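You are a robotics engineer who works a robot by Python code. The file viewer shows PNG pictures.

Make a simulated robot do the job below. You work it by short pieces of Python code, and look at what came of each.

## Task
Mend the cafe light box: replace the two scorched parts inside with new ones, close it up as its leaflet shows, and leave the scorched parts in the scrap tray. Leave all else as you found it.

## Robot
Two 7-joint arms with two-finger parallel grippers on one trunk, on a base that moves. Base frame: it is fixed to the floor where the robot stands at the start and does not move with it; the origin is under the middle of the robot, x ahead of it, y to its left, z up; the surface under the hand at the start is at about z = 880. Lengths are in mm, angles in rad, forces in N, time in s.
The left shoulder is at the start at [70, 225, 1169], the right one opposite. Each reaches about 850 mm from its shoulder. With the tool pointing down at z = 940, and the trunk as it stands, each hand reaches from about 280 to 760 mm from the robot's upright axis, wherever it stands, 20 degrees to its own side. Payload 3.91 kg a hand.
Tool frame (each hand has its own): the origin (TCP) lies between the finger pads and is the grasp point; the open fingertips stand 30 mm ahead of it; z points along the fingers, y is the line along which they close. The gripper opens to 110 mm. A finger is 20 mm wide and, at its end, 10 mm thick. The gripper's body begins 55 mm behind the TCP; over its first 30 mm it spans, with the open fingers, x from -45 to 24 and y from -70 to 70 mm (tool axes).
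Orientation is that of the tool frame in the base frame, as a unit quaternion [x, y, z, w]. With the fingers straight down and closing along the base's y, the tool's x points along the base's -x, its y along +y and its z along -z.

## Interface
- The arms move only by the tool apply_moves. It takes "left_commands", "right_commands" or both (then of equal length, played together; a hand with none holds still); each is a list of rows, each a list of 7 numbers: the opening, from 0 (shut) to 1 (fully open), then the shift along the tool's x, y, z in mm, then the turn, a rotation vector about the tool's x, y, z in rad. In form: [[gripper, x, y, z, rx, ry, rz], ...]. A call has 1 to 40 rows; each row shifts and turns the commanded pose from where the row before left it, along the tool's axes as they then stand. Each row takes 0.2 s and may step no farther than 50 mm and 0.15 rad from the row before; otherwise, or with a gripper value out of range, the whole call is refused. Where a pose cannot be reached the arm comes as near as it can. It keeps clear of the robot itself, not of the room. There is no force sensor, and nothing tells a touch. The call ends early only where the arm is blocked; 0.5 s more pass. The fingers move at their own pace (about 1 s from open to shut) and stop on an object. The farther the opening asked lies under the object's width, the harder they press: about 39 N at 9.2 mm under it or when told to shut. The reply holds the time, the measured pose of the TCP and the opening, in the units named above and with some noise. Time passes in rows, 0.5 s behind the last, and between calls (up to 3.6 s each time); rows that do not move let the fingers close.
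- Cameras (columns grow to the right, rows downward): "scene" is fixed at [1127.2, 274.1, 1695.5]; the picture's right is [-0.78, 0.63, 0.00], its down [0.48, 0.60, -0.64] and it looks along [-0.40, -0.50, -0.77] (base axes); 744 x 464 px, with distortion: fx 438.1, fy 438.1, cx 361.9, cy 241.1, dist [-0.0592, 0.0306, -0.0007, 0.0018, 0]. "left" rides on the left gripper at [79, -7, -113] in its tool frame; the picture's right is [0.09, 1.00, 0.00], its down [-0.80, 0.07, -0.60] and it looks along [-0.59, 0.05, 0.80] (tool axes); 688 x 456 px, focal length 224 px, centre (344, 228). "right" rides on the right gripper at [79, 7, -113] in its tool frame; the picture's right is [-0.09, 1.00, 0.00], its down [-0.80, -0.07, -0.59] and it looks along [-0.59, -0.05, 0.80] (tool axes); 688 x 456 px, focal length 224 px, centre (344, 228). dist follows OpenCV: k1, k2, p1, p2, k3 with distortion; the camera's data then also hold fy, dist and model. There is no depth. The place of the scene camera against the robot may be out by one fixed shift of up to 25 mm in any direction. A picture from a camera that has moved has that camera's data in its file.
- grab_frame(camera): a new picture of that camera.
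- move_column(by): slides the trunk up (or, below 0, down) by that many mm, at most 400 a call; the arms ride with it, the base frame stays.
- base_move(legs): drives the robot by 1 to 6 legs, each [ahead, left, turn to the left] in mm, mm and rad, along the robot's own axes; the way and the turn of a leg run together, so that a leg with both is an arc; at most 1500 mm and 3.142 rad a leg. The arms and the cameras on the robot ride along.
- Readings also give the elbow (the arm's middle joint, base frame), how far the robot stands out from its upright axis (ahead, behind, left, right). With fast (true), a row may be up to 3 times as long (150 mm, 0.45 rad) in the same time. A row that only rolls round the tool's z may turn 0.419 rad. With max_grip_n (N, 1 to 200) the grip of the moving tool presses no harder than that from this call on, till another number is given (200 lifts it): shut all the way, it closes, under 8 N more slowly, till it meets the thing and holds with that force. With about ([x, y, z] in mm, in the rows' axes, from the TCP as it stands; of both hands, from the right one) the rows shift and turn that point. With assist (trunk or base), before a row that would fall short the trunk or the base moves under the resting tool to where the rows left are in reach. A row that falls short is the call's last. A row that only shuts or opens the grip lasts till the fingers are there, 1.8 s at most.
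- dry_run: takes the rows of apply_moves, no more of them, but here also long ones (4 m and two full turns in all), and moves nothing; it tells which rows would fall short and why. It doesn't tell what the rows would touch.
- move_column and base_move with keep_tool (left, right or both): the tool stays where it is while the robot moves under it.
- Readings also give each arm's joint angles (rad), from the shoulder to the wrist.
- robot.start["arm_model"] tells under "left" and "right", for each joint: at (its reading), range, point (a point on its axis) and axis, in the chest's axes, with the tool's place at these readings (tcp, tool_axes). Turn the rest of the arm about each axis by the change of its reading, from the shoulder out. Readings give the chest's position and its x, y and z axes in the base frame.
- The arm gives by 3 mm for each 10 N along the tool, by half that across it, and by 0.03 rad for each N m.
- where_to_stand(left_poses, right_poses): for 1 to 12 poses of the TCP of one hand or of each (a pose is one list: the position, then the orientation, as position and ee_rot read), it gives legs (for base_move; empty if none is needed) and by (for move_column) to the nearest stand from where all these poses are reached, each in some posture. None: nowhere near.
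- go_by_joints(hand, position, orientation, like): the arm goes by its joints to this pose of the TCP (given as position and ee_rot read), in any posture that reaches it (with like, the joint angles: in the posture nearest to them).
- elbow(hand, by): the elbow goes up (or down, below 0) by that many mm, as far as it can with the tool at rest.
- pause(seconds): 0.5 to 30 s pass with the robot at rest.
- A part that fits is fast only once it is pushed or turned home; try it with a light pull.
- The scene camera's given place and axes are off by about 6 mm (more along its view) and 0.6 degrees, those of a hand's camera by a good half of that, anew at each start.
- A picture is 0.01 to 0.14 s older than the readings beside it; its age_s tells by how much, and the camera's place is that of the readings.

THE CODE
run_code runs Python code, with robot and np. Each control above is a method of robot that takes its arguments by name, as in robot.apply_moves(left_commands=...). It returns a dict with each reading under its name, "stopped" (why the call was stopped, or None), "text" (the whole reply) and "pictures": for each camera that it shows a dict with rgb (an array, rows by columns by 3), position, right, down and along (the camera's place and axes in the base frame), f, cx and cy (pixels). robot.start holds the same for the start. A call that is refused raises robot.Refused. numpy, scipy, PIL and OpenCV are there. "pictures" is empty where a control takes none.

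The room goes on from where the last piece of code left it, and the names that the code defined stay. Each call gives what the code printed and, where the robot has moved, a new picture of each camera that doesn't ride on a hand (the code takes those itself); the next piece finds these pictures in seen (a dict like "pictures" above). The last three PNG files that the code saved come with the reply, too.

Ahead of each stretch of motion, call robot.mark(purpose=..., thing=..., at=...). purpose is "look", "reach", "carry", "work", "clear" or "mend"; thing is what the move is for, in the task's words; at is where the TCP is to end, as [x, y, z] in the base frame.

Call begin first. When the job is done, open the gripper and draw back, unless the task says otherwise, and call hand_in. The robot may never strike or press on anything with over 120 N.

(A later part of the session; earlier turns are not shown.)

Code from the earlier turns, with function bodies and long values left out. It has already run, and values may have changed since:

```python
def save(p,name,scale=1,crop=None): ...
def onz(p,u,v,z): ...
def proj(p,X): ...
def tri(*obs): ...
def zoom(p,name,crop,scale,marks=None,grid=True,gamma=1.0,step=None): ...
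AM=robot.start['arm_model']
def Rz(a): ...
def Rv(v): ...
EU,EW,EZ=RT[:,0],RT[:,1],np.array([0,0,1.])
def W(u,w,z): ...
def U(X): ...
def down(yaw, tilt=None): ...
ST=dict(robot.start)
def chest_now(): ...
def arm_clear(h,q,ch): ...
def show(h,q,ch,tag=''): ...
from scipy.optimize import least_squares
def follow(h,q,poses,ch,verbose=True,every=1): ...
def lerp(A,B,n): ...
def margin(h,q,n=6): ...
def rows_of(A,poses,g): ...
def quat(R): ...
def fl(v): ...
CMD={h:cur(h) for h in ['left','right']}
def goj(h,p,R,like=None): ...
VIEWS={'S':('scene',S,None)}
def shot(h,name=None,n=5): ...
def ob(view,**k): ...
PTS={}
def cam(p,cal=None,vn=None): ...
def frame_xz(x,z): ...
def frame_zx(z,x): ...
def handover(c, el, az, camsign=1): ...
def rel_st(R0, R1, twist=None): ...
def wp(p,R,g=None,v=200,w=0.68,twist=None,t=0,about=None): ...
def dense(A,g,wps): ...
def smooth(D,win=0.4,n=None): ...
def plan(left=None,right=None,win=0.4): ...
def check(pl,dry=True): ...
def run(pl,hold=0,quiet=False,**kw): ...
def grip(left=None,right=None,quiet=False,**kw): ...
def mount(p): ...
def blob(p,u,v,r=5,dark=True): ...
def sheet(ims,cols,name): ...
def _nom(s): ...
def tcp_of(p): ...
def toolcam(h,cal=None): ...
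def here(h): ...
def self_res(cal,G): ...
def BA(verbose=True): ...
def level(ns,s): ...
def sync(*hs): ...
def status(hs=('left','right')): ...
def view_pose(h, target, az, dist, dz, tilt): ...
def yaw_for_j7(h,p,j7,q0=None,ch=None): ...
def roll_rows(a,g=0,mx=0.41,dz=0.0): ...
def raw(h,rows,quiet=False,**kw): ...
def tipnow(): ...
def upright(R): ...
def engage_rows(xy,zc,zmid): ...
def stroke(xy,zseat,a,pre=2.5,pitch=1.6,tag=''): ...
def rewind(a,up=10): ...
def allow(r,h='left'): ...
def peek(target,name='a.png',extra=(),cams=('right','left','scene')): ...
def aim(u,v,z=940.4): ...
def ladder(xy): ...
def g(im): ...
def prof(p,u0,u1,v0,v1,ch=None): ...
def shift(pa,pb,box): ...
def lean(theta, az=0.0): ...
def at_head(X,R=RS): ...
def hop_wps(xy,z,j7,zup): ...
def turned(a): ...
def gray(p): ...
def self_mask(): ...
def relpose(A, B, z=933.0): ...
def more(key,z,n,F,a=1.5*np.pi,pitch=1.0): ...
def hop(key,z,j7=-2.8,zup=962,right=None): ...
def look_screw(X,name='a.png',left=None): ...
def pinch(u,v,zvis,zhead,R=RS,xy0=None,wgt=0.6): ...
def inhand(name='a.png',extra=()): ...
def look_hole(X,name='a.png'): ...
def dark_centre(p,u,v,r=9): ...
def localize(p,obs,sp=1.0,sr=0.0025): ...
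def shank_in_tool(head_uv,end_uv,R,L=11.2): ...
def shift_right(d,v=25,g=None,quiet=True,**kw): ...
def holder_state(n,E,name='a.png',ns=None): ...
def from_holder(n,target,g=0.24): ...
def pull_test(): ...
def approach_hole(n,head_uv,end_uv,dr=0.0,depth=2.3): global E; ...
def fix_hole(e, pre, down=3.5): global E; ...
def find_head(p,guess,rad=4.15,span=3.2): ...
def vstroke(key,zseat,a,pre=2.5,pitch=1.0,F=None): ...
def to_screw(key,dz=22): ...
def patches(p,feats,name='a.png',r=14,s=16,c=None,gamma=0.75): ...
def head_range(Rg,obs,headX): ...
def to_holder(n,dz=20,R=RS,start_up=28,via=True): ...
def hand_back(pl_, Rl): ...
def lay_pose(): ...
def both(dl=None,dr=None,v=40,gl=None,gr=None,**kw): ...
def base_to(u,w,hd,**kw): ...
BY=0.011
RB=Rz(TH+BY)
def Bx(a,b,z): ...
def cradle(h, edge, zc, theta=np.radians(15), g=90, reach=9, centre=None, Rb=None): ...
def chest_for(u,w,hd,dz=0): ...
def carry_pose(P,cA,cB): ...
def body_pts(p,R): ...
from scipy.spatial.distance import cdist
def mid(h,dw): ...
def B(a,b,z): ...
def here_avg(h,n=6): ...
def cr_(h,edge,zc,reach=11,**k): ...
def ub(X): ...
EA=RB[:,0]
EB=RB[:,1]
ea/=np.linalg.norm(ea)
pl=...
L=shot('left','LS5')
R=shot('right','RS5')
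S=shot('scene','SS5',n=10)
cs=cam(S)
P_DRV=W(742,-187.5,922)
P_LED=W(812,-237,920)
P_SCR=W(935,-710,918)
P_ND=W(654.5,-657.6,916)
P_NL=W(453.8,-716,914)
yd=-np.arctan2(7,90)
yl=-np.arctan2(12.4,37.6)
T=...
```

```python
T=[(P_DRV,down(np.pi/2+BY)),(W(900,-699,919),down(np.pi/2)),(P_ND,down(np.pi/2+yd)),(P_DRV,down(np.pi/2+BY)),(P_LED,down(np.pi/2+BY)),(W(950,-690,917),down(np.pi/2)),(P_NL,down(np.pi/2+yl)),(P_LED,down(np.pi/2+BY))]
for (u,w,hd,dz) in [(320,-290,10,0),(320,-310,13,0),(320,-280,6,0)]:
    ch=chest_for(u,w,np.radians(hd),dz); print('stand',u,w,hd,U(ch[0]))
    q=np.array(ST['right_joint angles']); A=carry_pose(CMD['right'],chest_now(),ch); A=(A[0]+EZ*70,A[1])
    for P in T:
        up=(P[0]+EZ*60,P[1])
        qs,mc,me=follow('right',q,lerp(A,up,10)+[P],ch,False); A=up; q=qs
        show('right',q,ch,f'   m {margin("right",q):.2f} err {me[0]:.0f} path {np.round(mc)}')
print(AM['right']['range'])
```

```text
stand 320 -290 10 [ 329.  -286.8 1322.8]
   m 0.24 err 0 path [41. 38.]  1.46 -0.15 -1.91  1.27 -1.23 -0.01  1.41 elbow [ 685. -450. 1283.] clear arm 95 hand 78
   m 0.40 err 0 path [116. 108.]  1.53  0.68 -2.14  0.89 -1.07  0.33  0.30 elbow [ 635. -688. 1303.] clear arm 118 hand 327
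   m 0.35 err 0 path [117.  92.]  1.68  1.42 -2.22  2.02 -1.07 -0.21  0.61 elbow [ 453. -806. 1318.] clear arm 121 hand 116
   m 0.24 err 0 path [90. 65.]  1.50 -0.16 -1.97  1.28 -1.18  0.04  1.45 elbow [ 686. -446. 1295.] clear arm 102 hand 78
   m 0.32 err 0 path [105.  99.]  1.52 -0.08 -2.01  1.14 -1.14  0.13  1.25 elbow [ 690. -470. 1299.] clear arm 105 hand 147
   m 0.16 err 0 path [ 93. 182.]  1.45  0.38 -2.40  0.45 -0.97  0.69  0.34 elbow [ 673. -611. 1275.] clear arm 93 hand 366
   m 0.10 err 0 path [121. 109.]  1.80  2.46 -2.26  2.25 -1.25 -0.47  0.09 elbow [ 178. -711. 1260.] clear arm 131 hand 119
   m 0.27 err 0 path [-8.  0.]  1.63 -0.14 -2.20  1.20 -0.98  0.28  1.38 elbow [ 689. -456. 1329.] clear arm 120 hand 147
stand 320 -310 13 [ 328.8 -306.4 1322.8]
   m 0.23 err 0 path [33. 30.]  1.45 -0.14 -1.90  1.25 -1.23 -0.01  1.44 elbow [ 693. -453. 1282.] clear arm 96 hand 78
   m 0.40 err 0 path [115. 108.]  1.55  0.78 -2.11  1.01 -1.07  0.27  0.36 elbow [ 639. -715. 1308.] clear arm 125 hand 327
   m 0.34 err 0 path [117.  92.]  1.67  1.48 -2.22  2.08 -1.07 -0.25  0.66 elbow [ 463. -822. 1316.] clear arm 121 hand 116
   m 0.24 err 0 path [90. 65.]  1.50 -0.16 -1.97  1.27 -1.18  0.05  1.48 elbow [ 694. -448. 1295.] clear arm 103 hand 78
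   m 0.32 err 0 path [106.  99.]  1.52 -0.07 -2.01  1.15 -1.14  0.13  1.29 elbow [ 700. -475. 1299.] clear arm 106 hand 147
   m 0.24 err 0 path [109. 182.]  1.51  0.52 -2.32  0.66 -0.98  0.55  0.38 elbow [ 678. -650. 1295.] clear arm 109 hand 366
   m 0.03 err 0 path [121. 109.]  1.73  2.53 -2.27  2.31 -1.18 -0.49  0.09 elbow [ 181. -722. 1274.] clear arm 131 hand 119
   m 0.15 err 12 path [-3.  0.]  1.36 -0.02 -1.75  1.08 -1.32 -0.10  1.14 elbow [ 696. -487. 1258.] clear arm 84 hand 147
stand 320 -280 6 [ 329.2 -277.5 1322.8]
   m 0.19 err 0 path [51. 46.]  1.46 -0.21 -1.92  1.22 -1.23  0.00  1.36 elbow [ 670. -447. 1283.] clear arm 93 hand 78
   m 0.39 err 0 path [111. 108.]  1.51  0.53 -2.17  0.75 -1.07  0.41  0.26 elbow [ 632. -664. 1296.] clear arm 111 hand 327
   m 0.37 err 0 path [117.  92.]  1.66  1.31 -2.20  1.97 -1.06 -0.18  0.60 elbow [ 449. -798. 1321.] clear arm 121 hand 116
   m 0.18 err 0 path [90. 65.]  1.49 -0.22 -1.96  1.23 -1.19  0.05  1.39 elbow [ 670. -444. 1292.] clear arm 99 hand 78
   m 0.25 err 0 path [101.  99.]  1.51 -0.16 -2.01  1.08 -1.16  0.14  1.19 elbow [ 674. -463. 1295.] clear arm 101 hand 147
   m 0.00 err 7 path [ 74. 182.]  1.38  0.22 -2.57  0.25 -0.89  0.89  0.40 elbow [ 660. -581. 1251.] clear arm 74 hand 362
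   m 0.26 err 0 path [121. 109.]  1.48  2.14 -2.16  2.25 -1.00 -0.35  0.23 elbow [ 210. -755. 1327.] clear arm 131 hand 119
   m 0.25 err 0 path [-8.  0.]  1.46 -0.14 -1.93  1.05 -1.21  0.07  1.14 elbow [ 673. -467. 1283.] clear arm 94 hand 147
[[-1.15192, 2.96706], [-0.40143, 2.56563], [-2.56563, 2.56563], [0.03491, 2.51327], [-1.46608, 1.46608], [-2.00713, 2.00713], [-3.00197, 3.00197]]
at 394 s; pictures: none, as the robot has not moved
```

```python
ch0=chest_now(); HD2=np.radians(10); ch1=chest_for(320,-290,HD2)
RP=carry_pose((W(775,-200,1000),down(np.pi/2+BY)),ch1,ch0)
LP=(CMD['left'][0]+W(-30,150,95),CMD['left'][1])
print(U(RP[0]),U(carry_pose(LP,ch0,ch1)[0]))
pl=plan(left=[wp(CMD['left'][0]+EZ*30+ea*2,CMD['left'][1],v=80),wp(*LP,v=170)],right=[wp(CMD['right'][0]+EZ*30-ea*2,CMD['right'][1],v=80),wp(*RP,v=130,g=0.56)],win=0.4)
check(pl)
print([round(cdist(body_pts(*a),body_pts(*b)).min()) for a,b in zip(pl['left'][0],pl['right'][0])])
print([ (U(p[0])-U(CMD['right'][0])).round().tolist() for p in pl['right'][0][:5]],pl['right'][1])
h0=np.arctan2(ch0[1][1,0],ch0[1][0,0])
for h in ('left','right'):
    q,mc,me=follow(h,ST[h+'_joint angles'],pl[h][0],ch0,False)
    print(h,np.array([np.round(arm_clear(h,q,chest_for(321-t,94+(-290-94)*t,h0+(HD2-h0)*t))) for t in np.linspace(0,1,10)]).T)
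```

```text
[ 784.4  113.  1000. ] [ 823.6   49.5 1028.9]
left n=9 err [0. 0.] minclear [415.7 407.1]  1.91  0.72 -2.30  1.33 -1.35  0.53  0.67 elbow [ 685.  456. 1387.] clear arm 433 hand 497
right n=9 err [0. 0.] minclear [105.3 214. ]  1.61 -0.09 -1.82  1.29 -1.34  0.10  1.38 elbow [ 660. -137. 1328.] clear arm 121 hand 216
every row is in reach
[61, 62, 60, 52, 33, 60, 107, 141, 152]
[[-0.0, -0.0, 4.0], [-1.0, -0.0, 14.0], [1.0, -4.0, 27.0], [11.0, -17.0, 36.0], [24.0, -35.0, 44.0]] [np.float64(0.8181818181818182), np.float64(0.8181818181818182), np.float64(0.8181818181818182), np.float64(0.56), np.float64(0.56), np.float64(0.56), np.float64(0.56), np.float64(0.56), np.float64(0.56)]
left [[433. 398. 365. 333. 302. 274. 249. 228. 210. 194.]
 [497. 466. 434. 403. 373. 343. 314. 287. 261. 237.]]
right [[121. 121. 121. 121. 121. 120. 120. 120. 120. 120.]
 [216. 197. 182. 170. 149. 134. 129. 129. 128. 127.]]
at 394 s; pictures: scene
```

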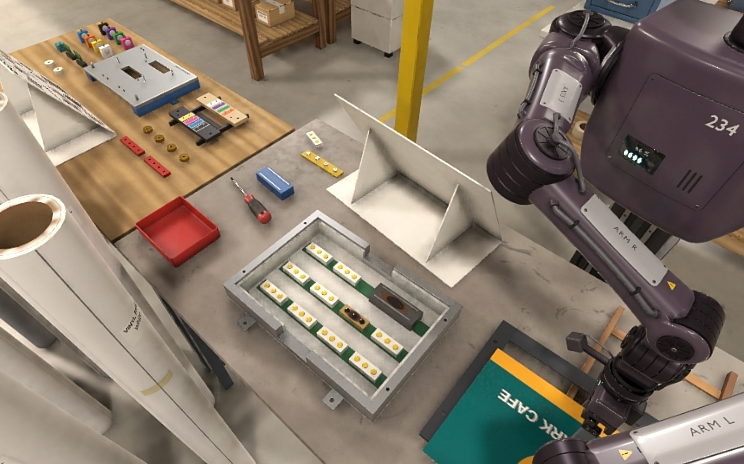

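```python
LP=(CMD['left'][0]+W(-10,150,95),CMD['left'][1])
pl=plan(left=[wp(CMD['left'][0]+EZ*36+ea*2,CMD['left'][1],v=90),wp(*LP,v=170)],right=[wp(CMD['right'][0]+EZ*36-ea*2,CMD['right'][1],v=90),wp(CMD['right'][0]+W(12,-50,55),CMD['right'][1],v=150,g=0.56),wp(*RP,v=130)],win=0.4)
dd=[round(cdist(body_pts(*a),body_pts(*b)).min()) for a,b in zip(pl['left'][0],pl['right'][0])]; print(dd)
print([ (U(p[0])-U(CMD['right'][0])).round().tolist() for p in pl['right'][0][:5]])
if min(dd)>48:
    robot.mark(purpose='reach',thing='scorched driver',at=fl(P_DRV))
    run(pl)
    base_to(320,-290,HD2)
    R=shot('right','R25'); save(R,'b.png',2)
```

```text
[61, 62, 63, 68, 56, 71, 110, 144, 155]
[[-0.0, -0.0, 4.0], [-1.0, -0.0, 16.0], [-1.0, -4.0, 31.0], [4.0, -20.0, 43.0], [12.0, -42.0, 52.0]]
left at [ 891.8  351.  1029.6] off [ 1.1 -1.   0.7] rot [ 1.  -0.3  2.1] read [-0.3  1.   0.4] gap 89.7 q 1.88 0.64 -2.32 1.19 -1.35 0.59 0.61 clear [435. 509.]
right at [785.7 114.3 998.1] off [ 1.3  1.4 -1.9] rot [-1.   2.4  6.4] read [ 1.  -0.3  0. ] gap 61.7 q 1.68 -0.12 -1.93 1.31 -1.24 0.20 1.42 clear [138. 220.]
base at [ 319.5 -284.6    0. ] 0.173
left at [ 846.4   51.7 1029.3] off [ 2.4 -1.4 -0.1] rot [0.7 0.9 2.1] read [-0.1  1.4 -0.1] gap 89.7 q 1.88 0.64 -2.32 1.19 -1.35 0.59 0.61 clear [194. 259.]
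right at [ 777.7 -198.1  999.7] off [ 2.8  1.2 -0.5] rot [2.2 2.8 4. ] read [ 0.3 -0.4 -1.5] gap 61.7 q 1.68 -0.12 -1.93 1.31 -1.24 0.20 1.42 clear [132. 131.]
at 400 s; pictures: scene, b.png
```

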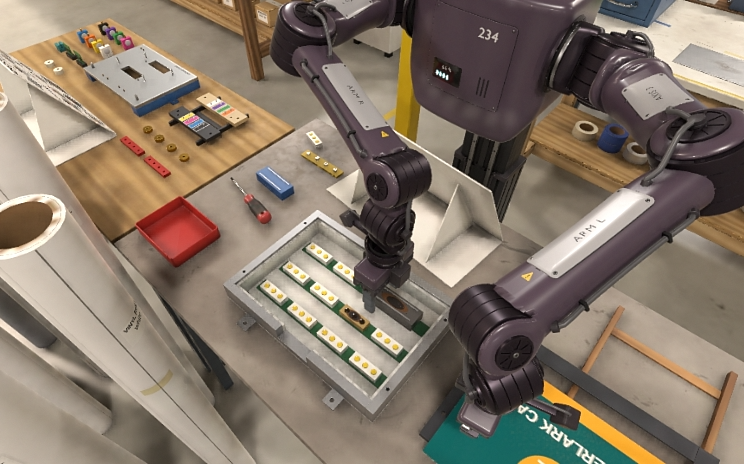

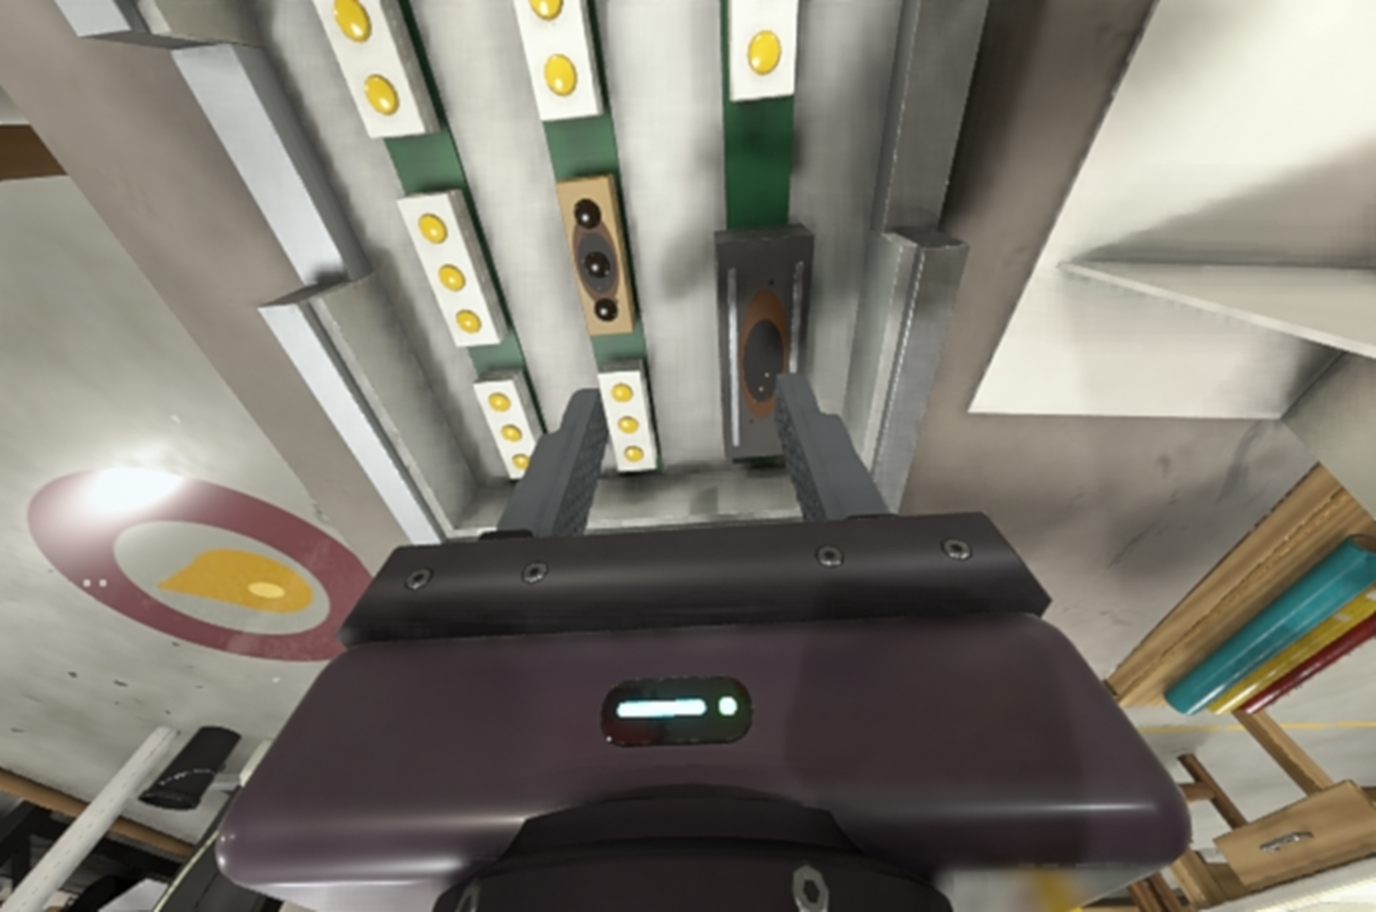

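```python
R=shot('right','R25',n=10); cr=cam(R)
zoom(R,'a.png',(345,100,420,245),11,gamma=0.6,step=5)
zoom(R,'b.png',(260,30,345,245),8,gamma=0.9,step=5)
```

```text
at 400 s; pictures: a.png, b.png
```

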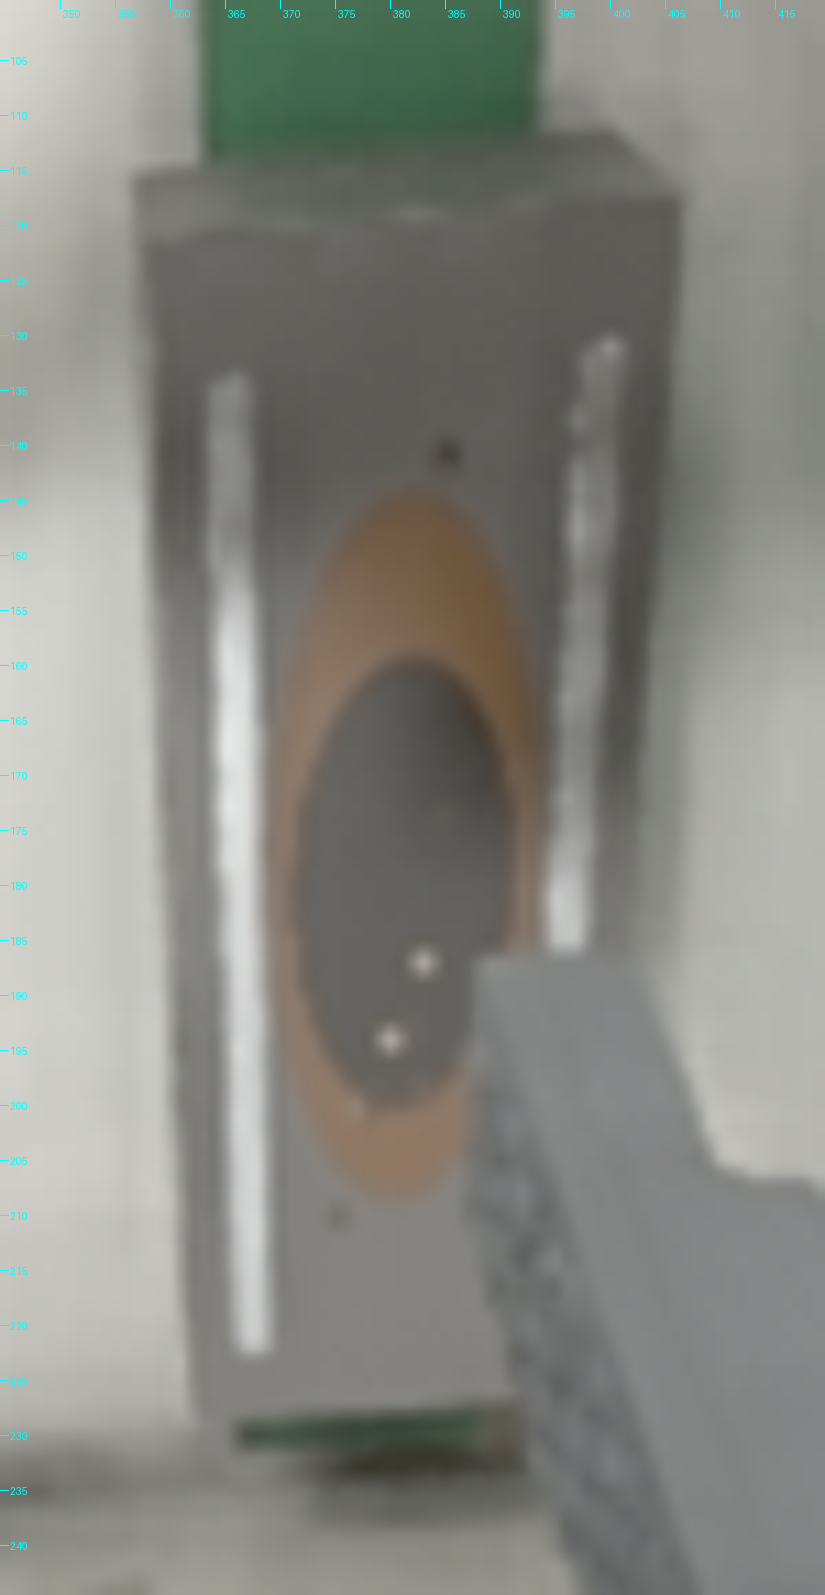

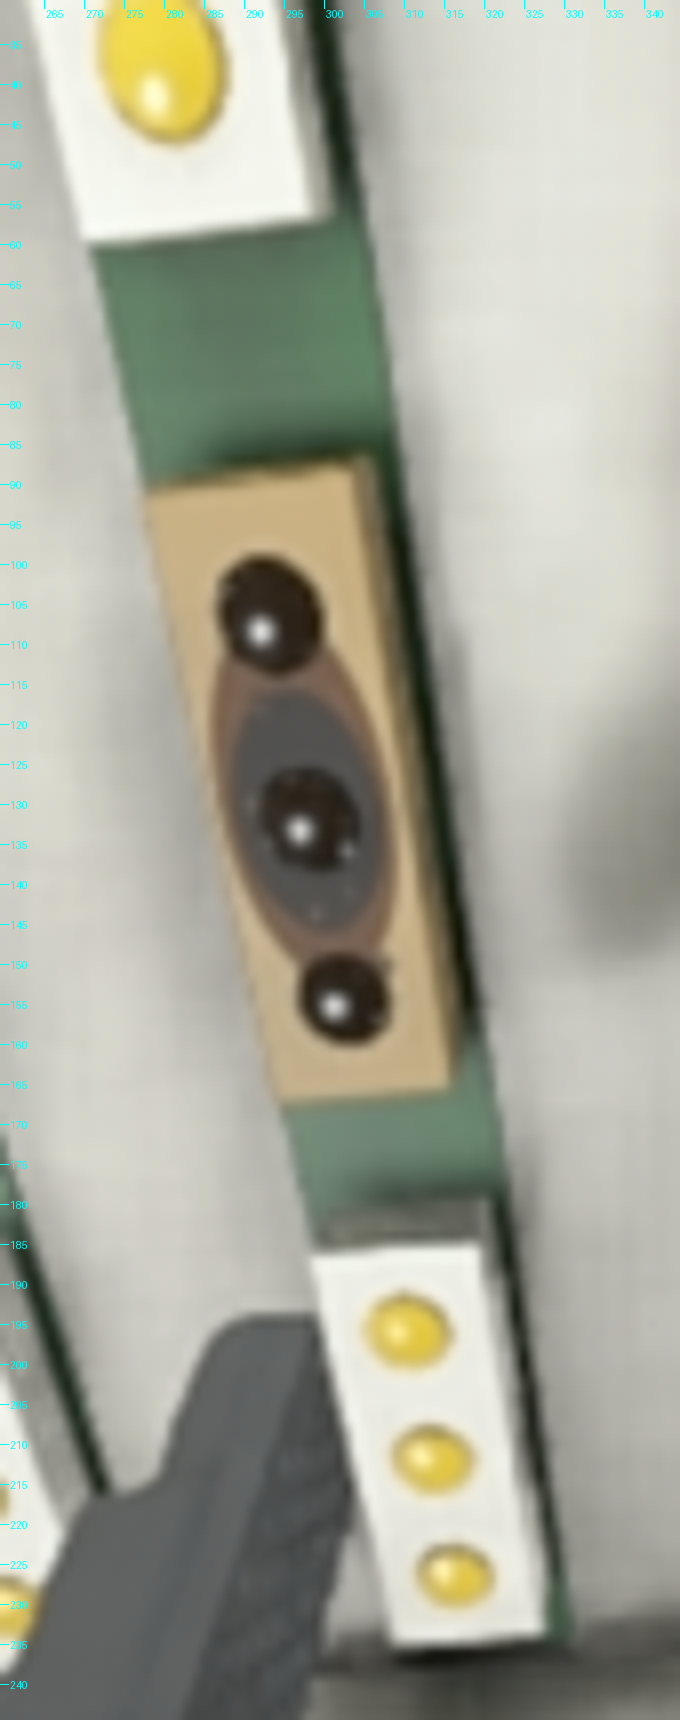

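```python
cs2=dict(cs); cs2['position']=cs['position']+W(1.0,3.2,0)
D={'fr':((357.2,121.3),(368,294.8)),'nr':((406.7,117),(380,282)),'fl':((362.5,228.9),(410.8,325.3)),'frb':((356.6,115.2),(368,300.3))}
for k,(a,b) in D.items():
    X,e=tri((cr,*a),(cs2,*b)); print('drv',k,ub(X),e)
D={'fr':((277.4,90.9),(338.2,310.6)),'nr':((303.3,88.1),(346,303.2)),'nl':((315.8,165.3),(369.4,321.3)),'fl':((294.4,167.4),(362.2,329))}
for k,(a,b) in D.items():
    X,e=tri((cr,*a),(cs2,*b)); print('led',k,ub(X),e)
for z in (910,912,914): print(z,[ub(onz(cr,u,v,z)) for u,v in [(357.2,121.3),(406.7,117),(362.5,228.9),(365.4,133.3),(399.3,130.2),(367.4,222.5)]])
for z in (886,888,890): print(z,[ub(onz(cr,u,v,z)) for u,v in [(356.6,115.2),(400,111.2),(363,105),(393.7,105)]])
for z in (895,897,899): print(z,[ub(onz(cr,u,v,z)) for u,v in [(277.4,90.9),(303.3,88.1),(315.8,165.3),(294.4,167.4)]])
```

```text
drv fr [-44.8  38.5 915.3] [0.2, 0.2]
drv nr [-84.   38.2 917.7] [0.2, 0.2]
drv fl [-45.2 147.1 917.1] [0.5, 0.5]
drv frb [-45.6  38.2 892.7] [0.0, 0.0]
led fr [ 17.4  12.9 903.7] [0.6, 0.6]
led nr [ -4.4  13.3 905.7] [0.4, 0.4]
led nl [ -4.1  76.3 905.1] [0.1, 0.1]
led fl [ 17.4  76.6 904.2] [0.5, 0.5]
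910 [array([-45.2,  39.7, 910. ]), array([-86.1,  39.9, 910. ]), array([-45.9, 152.8, 910. ]), array([-51.8,  49.8, 910. ]), array([-80.7,  49.7, 910. ]), array([-51.6, 144.3, 910. ])]
912 [array([-45.1,  39.3, 912. ]), array([-85.6,  39.4, 912. ]), array([-45.8, 151.2, 912. ]), array([-51.6,  49.3, 912. ]), array([-80.2,  49.2, 912. ]), array([-51.5, 142.9, 912. ])]
914 [array([-45. ,  38.9, 914. ]), array([-85.1,  39. , 914. ]), array([-45.7, 149.7, 914. ]), array([-51.5,  48.8, 914. ]), array([-79.8,  48.7, 914. ]), array([-51.3, 141.4, 914. ])]
886 [array([-45.9,  39.4, 886. ]), array([-85.5,  39.4, 886. ]), array([-52. ,  31.6, 886. ]), array([-79.5,  33.9, 886. ])]
888 [array([-45.8,  39.1, 888. ]), array([-85.,  39., 888.]), array([-51.9,  31.3, 888. ]), array([-79.1,  33.6, 888. ])]
890 [array([-45.7,  38.7, 890. ]), array([-84.6,  38.7, 890. ]), array([-51.7,  31. , 890. ]), array([-78.7,  33.3, 890. ])]
895 [array([ 19.3,  14. , 895. ]), array([ -2.5,  13.8, 895. ]), array([ -2.4,  80. , 895. ]), array([ 19.4,  80.4, 895. ])]
897 [array([ 18.8,  13.9, 897. ]), array([ -2.8,  13.7, 897. ]), array([ -2.8,  79.3, 897. ]), array([ 18.9,  79.6, 897. ])]
899 [array([ 18.3,  13.7, 899. ]), array([ -3.1,  13.5, 899. ]), array([ -3.1,  78.5, 899. ]), array([ 18.4,  78.9, 899. ])]
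at 400 s; pictures: none, as the robot has not moved
```

```python
sync('right','left')
RD=down(np.pi/2+BY+0.004)
pl=plan(right=[wp(B(-65.2,93.8,975),RD,v=120),wp(B(-65.2,93.8,955),RD,v=80)])
run(pl)
R2=shot('right','R26',n=8); cr2=cam(R2)
zoom(R2,'a.png',(230,60,420,265),7,gamma=0.7,step=10)
```

```text
right at [ 743.5 -183.   953.4] off [ 0.3  1.8 -1.6] rot [ 1.9  1.7 -0.1] read [ 0.8 -1.6  0.3] gap 61.7 q 1.59 -0.15 -1.96 1.33 -1.19 0.10 1.48 clear [118.  91.]
at 402 s; pictures: scene, a.png
```

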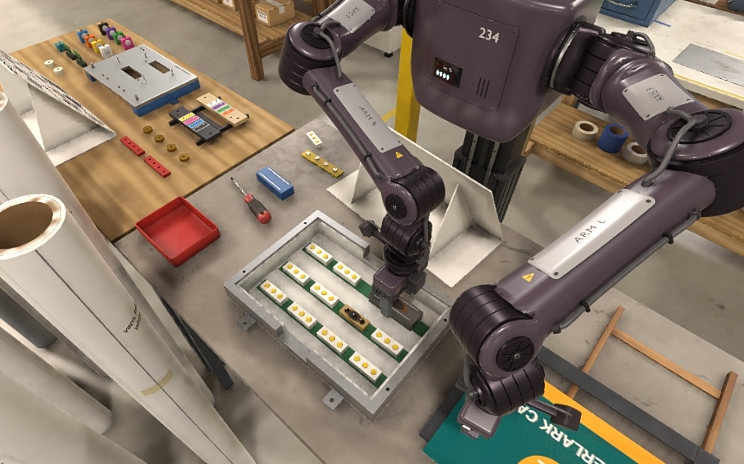

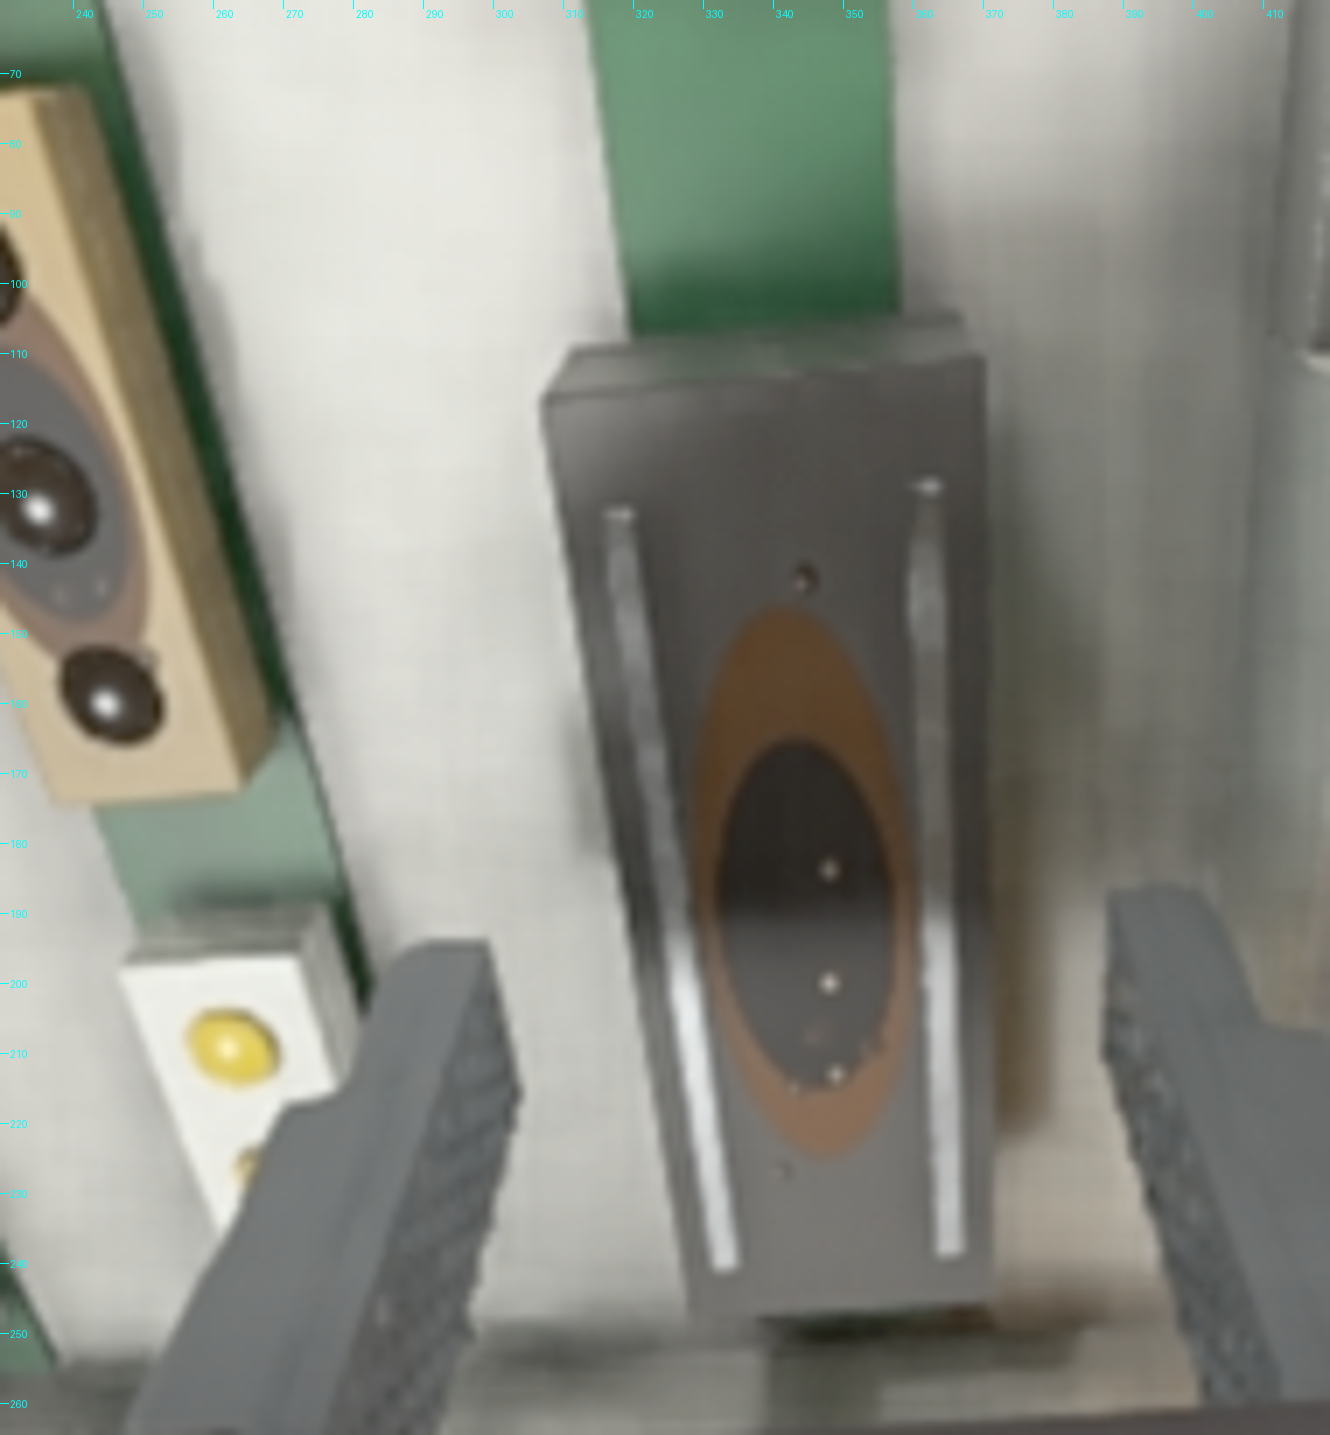

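```python
D={'fr':((357.2,121.3),(306.7,116.2)),'nr':((406.7,117),(370.4,110.3)),'fl':((362.5,228.9),(328.3,248.3)),'frb':((356.6,115.2),(311,108.8)),'nrb':((400,111.2),(366.6,104.2))}
for k,(a,b) in D.items():
    X,e=tri((cr,*a),(cr2,*b)); print('drv',k,ub(X),e)
D={'nr':((303.3,88.1),(233.5,72.5)),'nl':((315.8,165.3),(264,172.3)),'fl':((294.4,167.4),(237.3,174.8))}
for k,(a,b) in D.items():
    X,e=tri((cr,*a),(cr2,*b)); print('led',k,ub(X),e)
def fit_box(c,obs,x0):
    # obs: (local point, pixel); local axes: a across, b along, z up from the top face; returns a,b,ztop,yaw in box axes
    f=lambda x:np.concatenate([proj(c,B(x[0],x[1],x[2])+RB@Rz(x[3])@np.array(P,float))-np.array(uv) for P,uv in obs])
    s=least_squares(f,x0); return s.x,np.abs(s.fun).max()
obsD=[((20,-55,0),(306.7,116.2)),((-20,-55,0),(370.4,110.3)),((20,55,0),(328.3,248.3)),((-20,55,0),(371.3,245.3)),((20,-55,-24),(311,108.8)),((-20,-55,-24),(366.6,104.2))]
x,e=fit_box(cr2,obsD,[-65,94,915,0]); print(x.round(3),e, 'tcp',ub(tcp_of(R2)[0]))
obs1=[((20,-55,0),(357.2,121.3)),((-20,-55,0),(406.7,117)),((20,55,0),(362.5,228.9)),((20,-55,-24),(356.6,115.2)),((-20,-55,-24),(400,111.2))]
print(fit_box(cr,obs1,[-65,94,915,0]))
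```

```text
drv fr [-45.2  40.  909.5] [0.2, 0.2]
drv nr [-85.3  39.4 913. ] [0.1, 0.1]
drv fl [-45.7 150.3 913.2] [0.1, 0.1]
drv frb [-45.7  39.  889.1] [0.1, 0.1]
drv nrb [-85.3  39.5 886.6] [0.3, 0.3]
led nr [ -3.   13.9 898.9] [0.4, 0.4]
led nl [ -3.3  78.2 900.3] [0.2, 0.2]
led fl [ 17.9  78.4 900.9] [0.2, 0.2]
[-65.4  94.5 913.3  -0. ] 0.6546430497542133 tcp [-64.9  95.6 953.4]
(array([-65.3,  93.8, 914.4,   0. ]), np.float64(0.6835107072235473))
at 402 s; pictures: none, as the robot has not moved
```

```python
P,Rr=CMD['right']
run(plan(right=[wp(P+EA*(-0.5)+EB*(-1.1)-EZ*30,Rr,v=60)]))
R=shot('right','RD0',n=8)
grip(right=0)
DRV_GRIP=CMD['right']
R=shot('right','RD1',n=8); S0=shot('scene','SD1')
zoom(R,'a.png',(230,40,440,265),6,gamma=0.7,step=10)
```

```text
right at [ 742.4 -184.3  924.6] off [-0.4  1.6 -0.4] rot [ 0.5  4.6 -1.9] read [ 0.6 -2.  -0.7] gap 61.7 q 1.53 -0.17 -2.00 1.28 -1.15 0.07 1.46 clear [108.  82.]
right at [ 742.2 -185.2  923.2] off [-0.6  0.6 -1.8] rot [-1.9  3.2 -1.2] read [ 0.7 -1.3  1. ] gap 39.5 q 1.53 -0.17 -2.00 1.28 -1.15 0.08 1.46 clear [108.  82.]
at 404 s; pictures: scene, a.png
```

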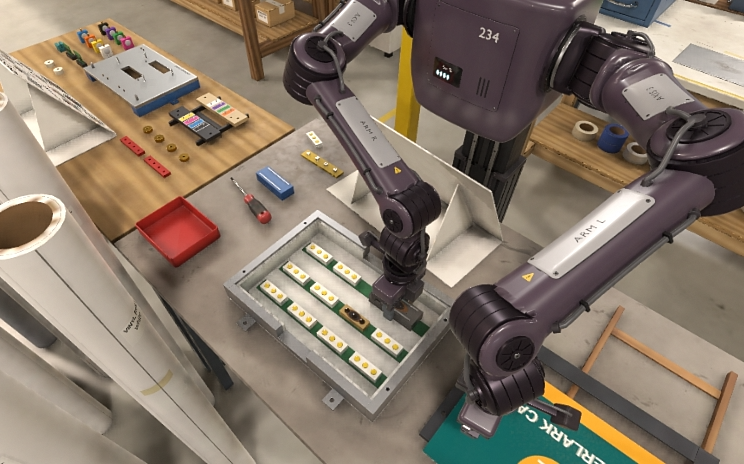

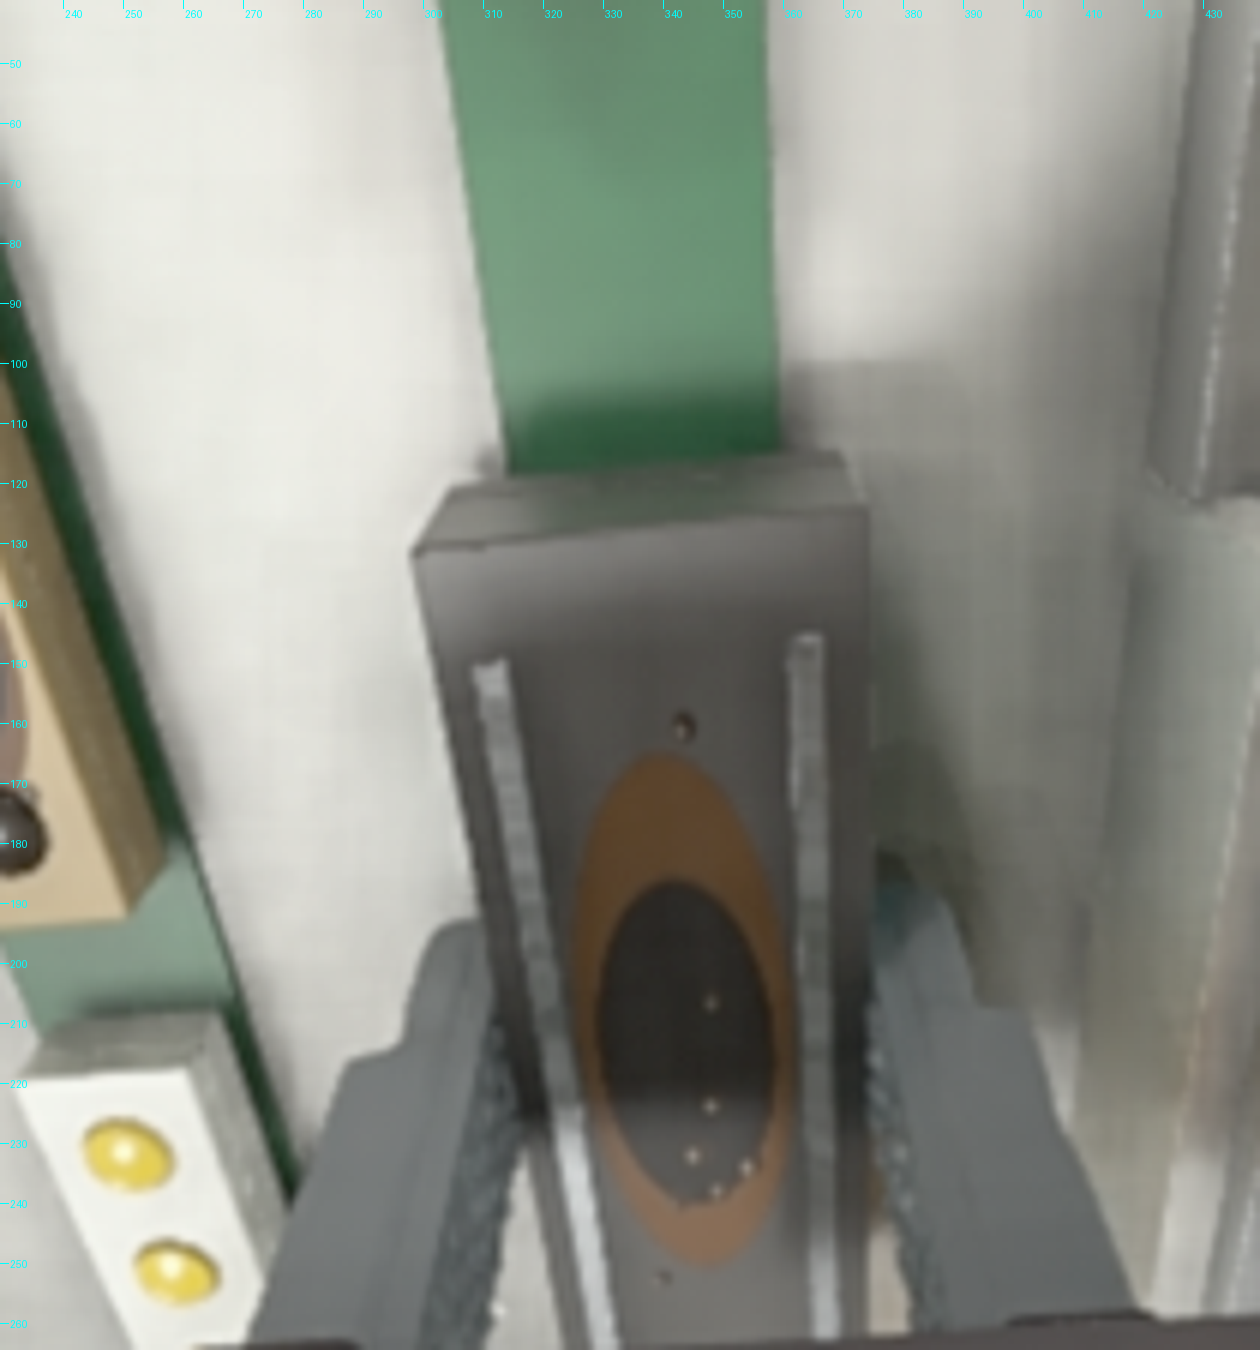

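```python
robot.mark(purpose='work',thing='scorched driver',at=fl(CMD['right'][0]+EZ*8))
both(None,EZ*8,v=10)
R=shot('right','RD2',n=8); S=shot('scene','SD2')
sheet([zoom(VIEWS['RD1'],None,(230,0,460,265),4,gamma=0.7,step=20),zoom(R,None,(230,0,460,265),4,gamma=0.7,step=20)],2,'a.png')
def diffim(A,Bq,crop,s):
    d=np.abs(A['rgb'].astype(int)-Bq['rgb'].astype(int)).max(2); return zoom(dict(rgb=np.dstack([np.clip(d*4,0,255).astype(np.uint8)]*3)),None,crop,s)
diffim(S,S0,(210,200,480,430),4).save('b.png')
```

```text
right at [ 743.3 -185.   932.7] off [ 0.5  0.8 -0.3] rot [-1.8  4.7 -0.3] read [ 0.8 -0.3 -2.2] gap 39.5 q 1.54 -0.17 -1.99 1.29 -1.17 0.08 1.46 clear [110.  85.]
at 405 s; pictures: scene, a.png, b.png
```

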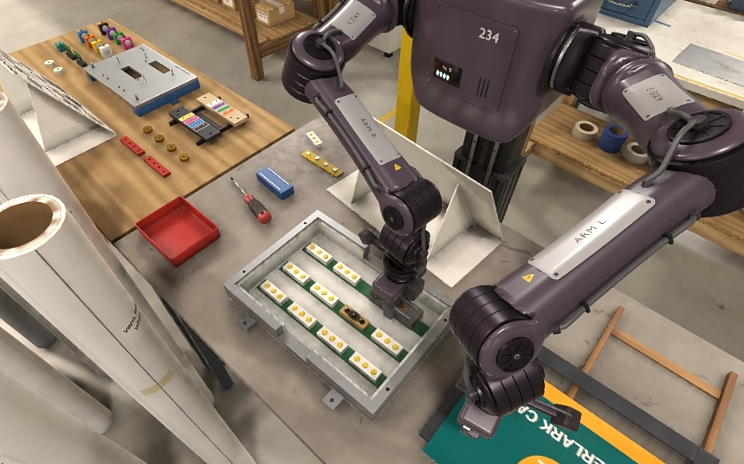

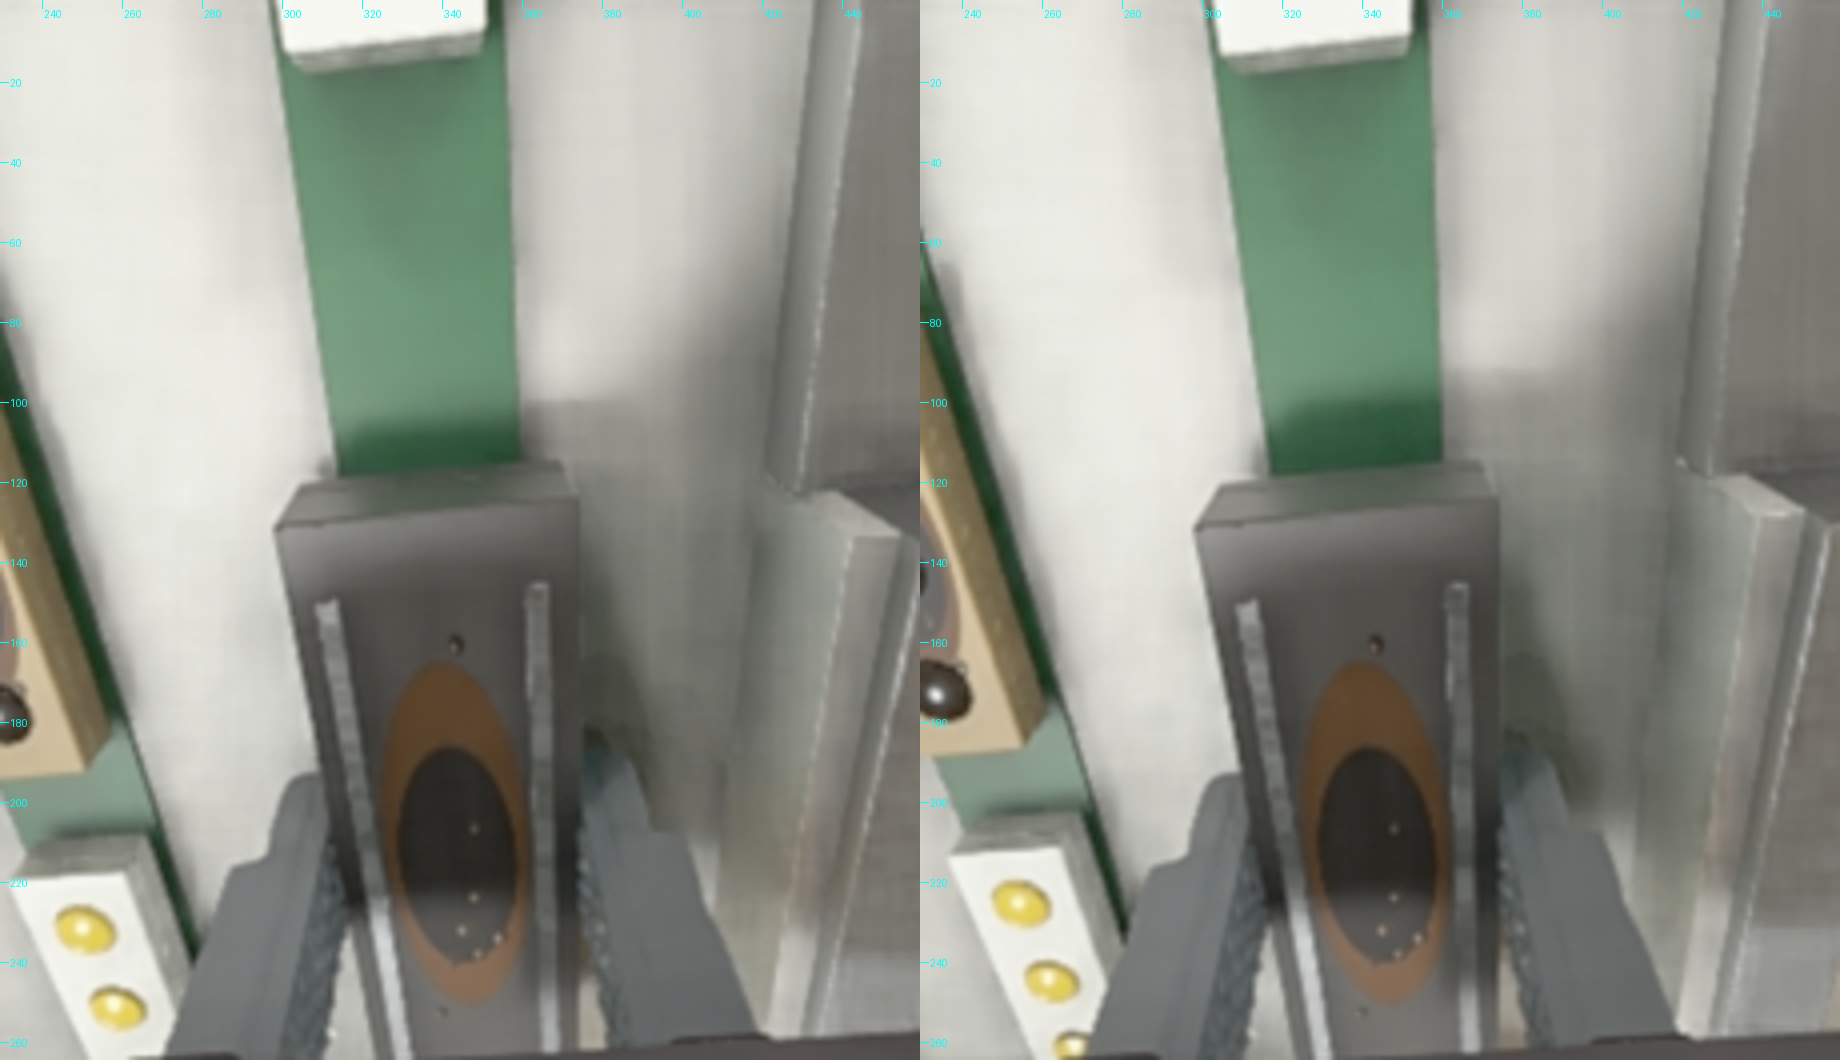

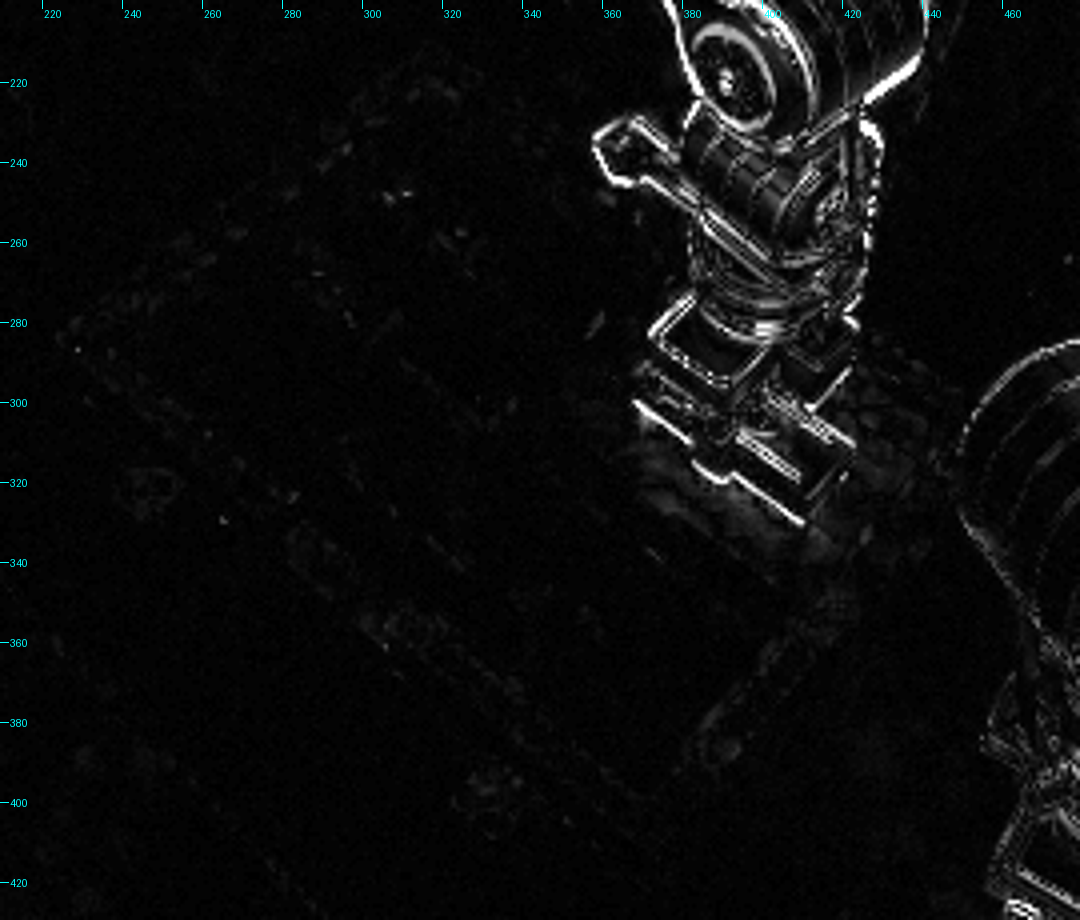

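```python
robot.mark(purpose='carry',thing='scorched driver',at=fl(W(897,-699,919)))
P,Rr=CMD['right']
pl=plan(right=[wp(P+W(4,-3,52),Rr,v=130),wp(W(850,-520,995),down(np.pi/2),v=240),wp(W(897,-699,975),down(np.pi/2),v=200)],win=0.5)
check(pl,dry=False); print([U(p[0]).round().tolist() for p in pl['right'][0][:6]])
run(pl)
R=shot('right','R27',n=6); cr=cam(R); S=shot('scene','S27',n=8)
save(R,'b.png',2); zoom(S,'a.png',(330,260,460,360),10,gamma=0.8)
```

```text
right n=17 err [0. 0.] minclear [112.1  82.5]  1.73  0.72 -2.30  1.05 -1.07  0.41  0.38 elbow [ 627. -696. 1351.] clear arm 140 hand 311
[[743.0, -186.0, 938.0], [744.0, -187.0, 953.0], [748.0, -195.0, 972.0], [756.0, -219.0, 984.0], [769.0, -259.0, 987.0], [782.0, -303.0, 988.0]]
right at [ 896.3 -698.6  975.6] off [-0.7  0.4  0.6] rot [-4.2 -0.5  7.1] read [ 1.3 -0.4 -1.5] gap 39.5 q 1.68 0.73 -2.19 1.02 -1.14 0.34 0.33 clear [139. 313.]
at 410 s; pictures: scene, b.png, a.png
```

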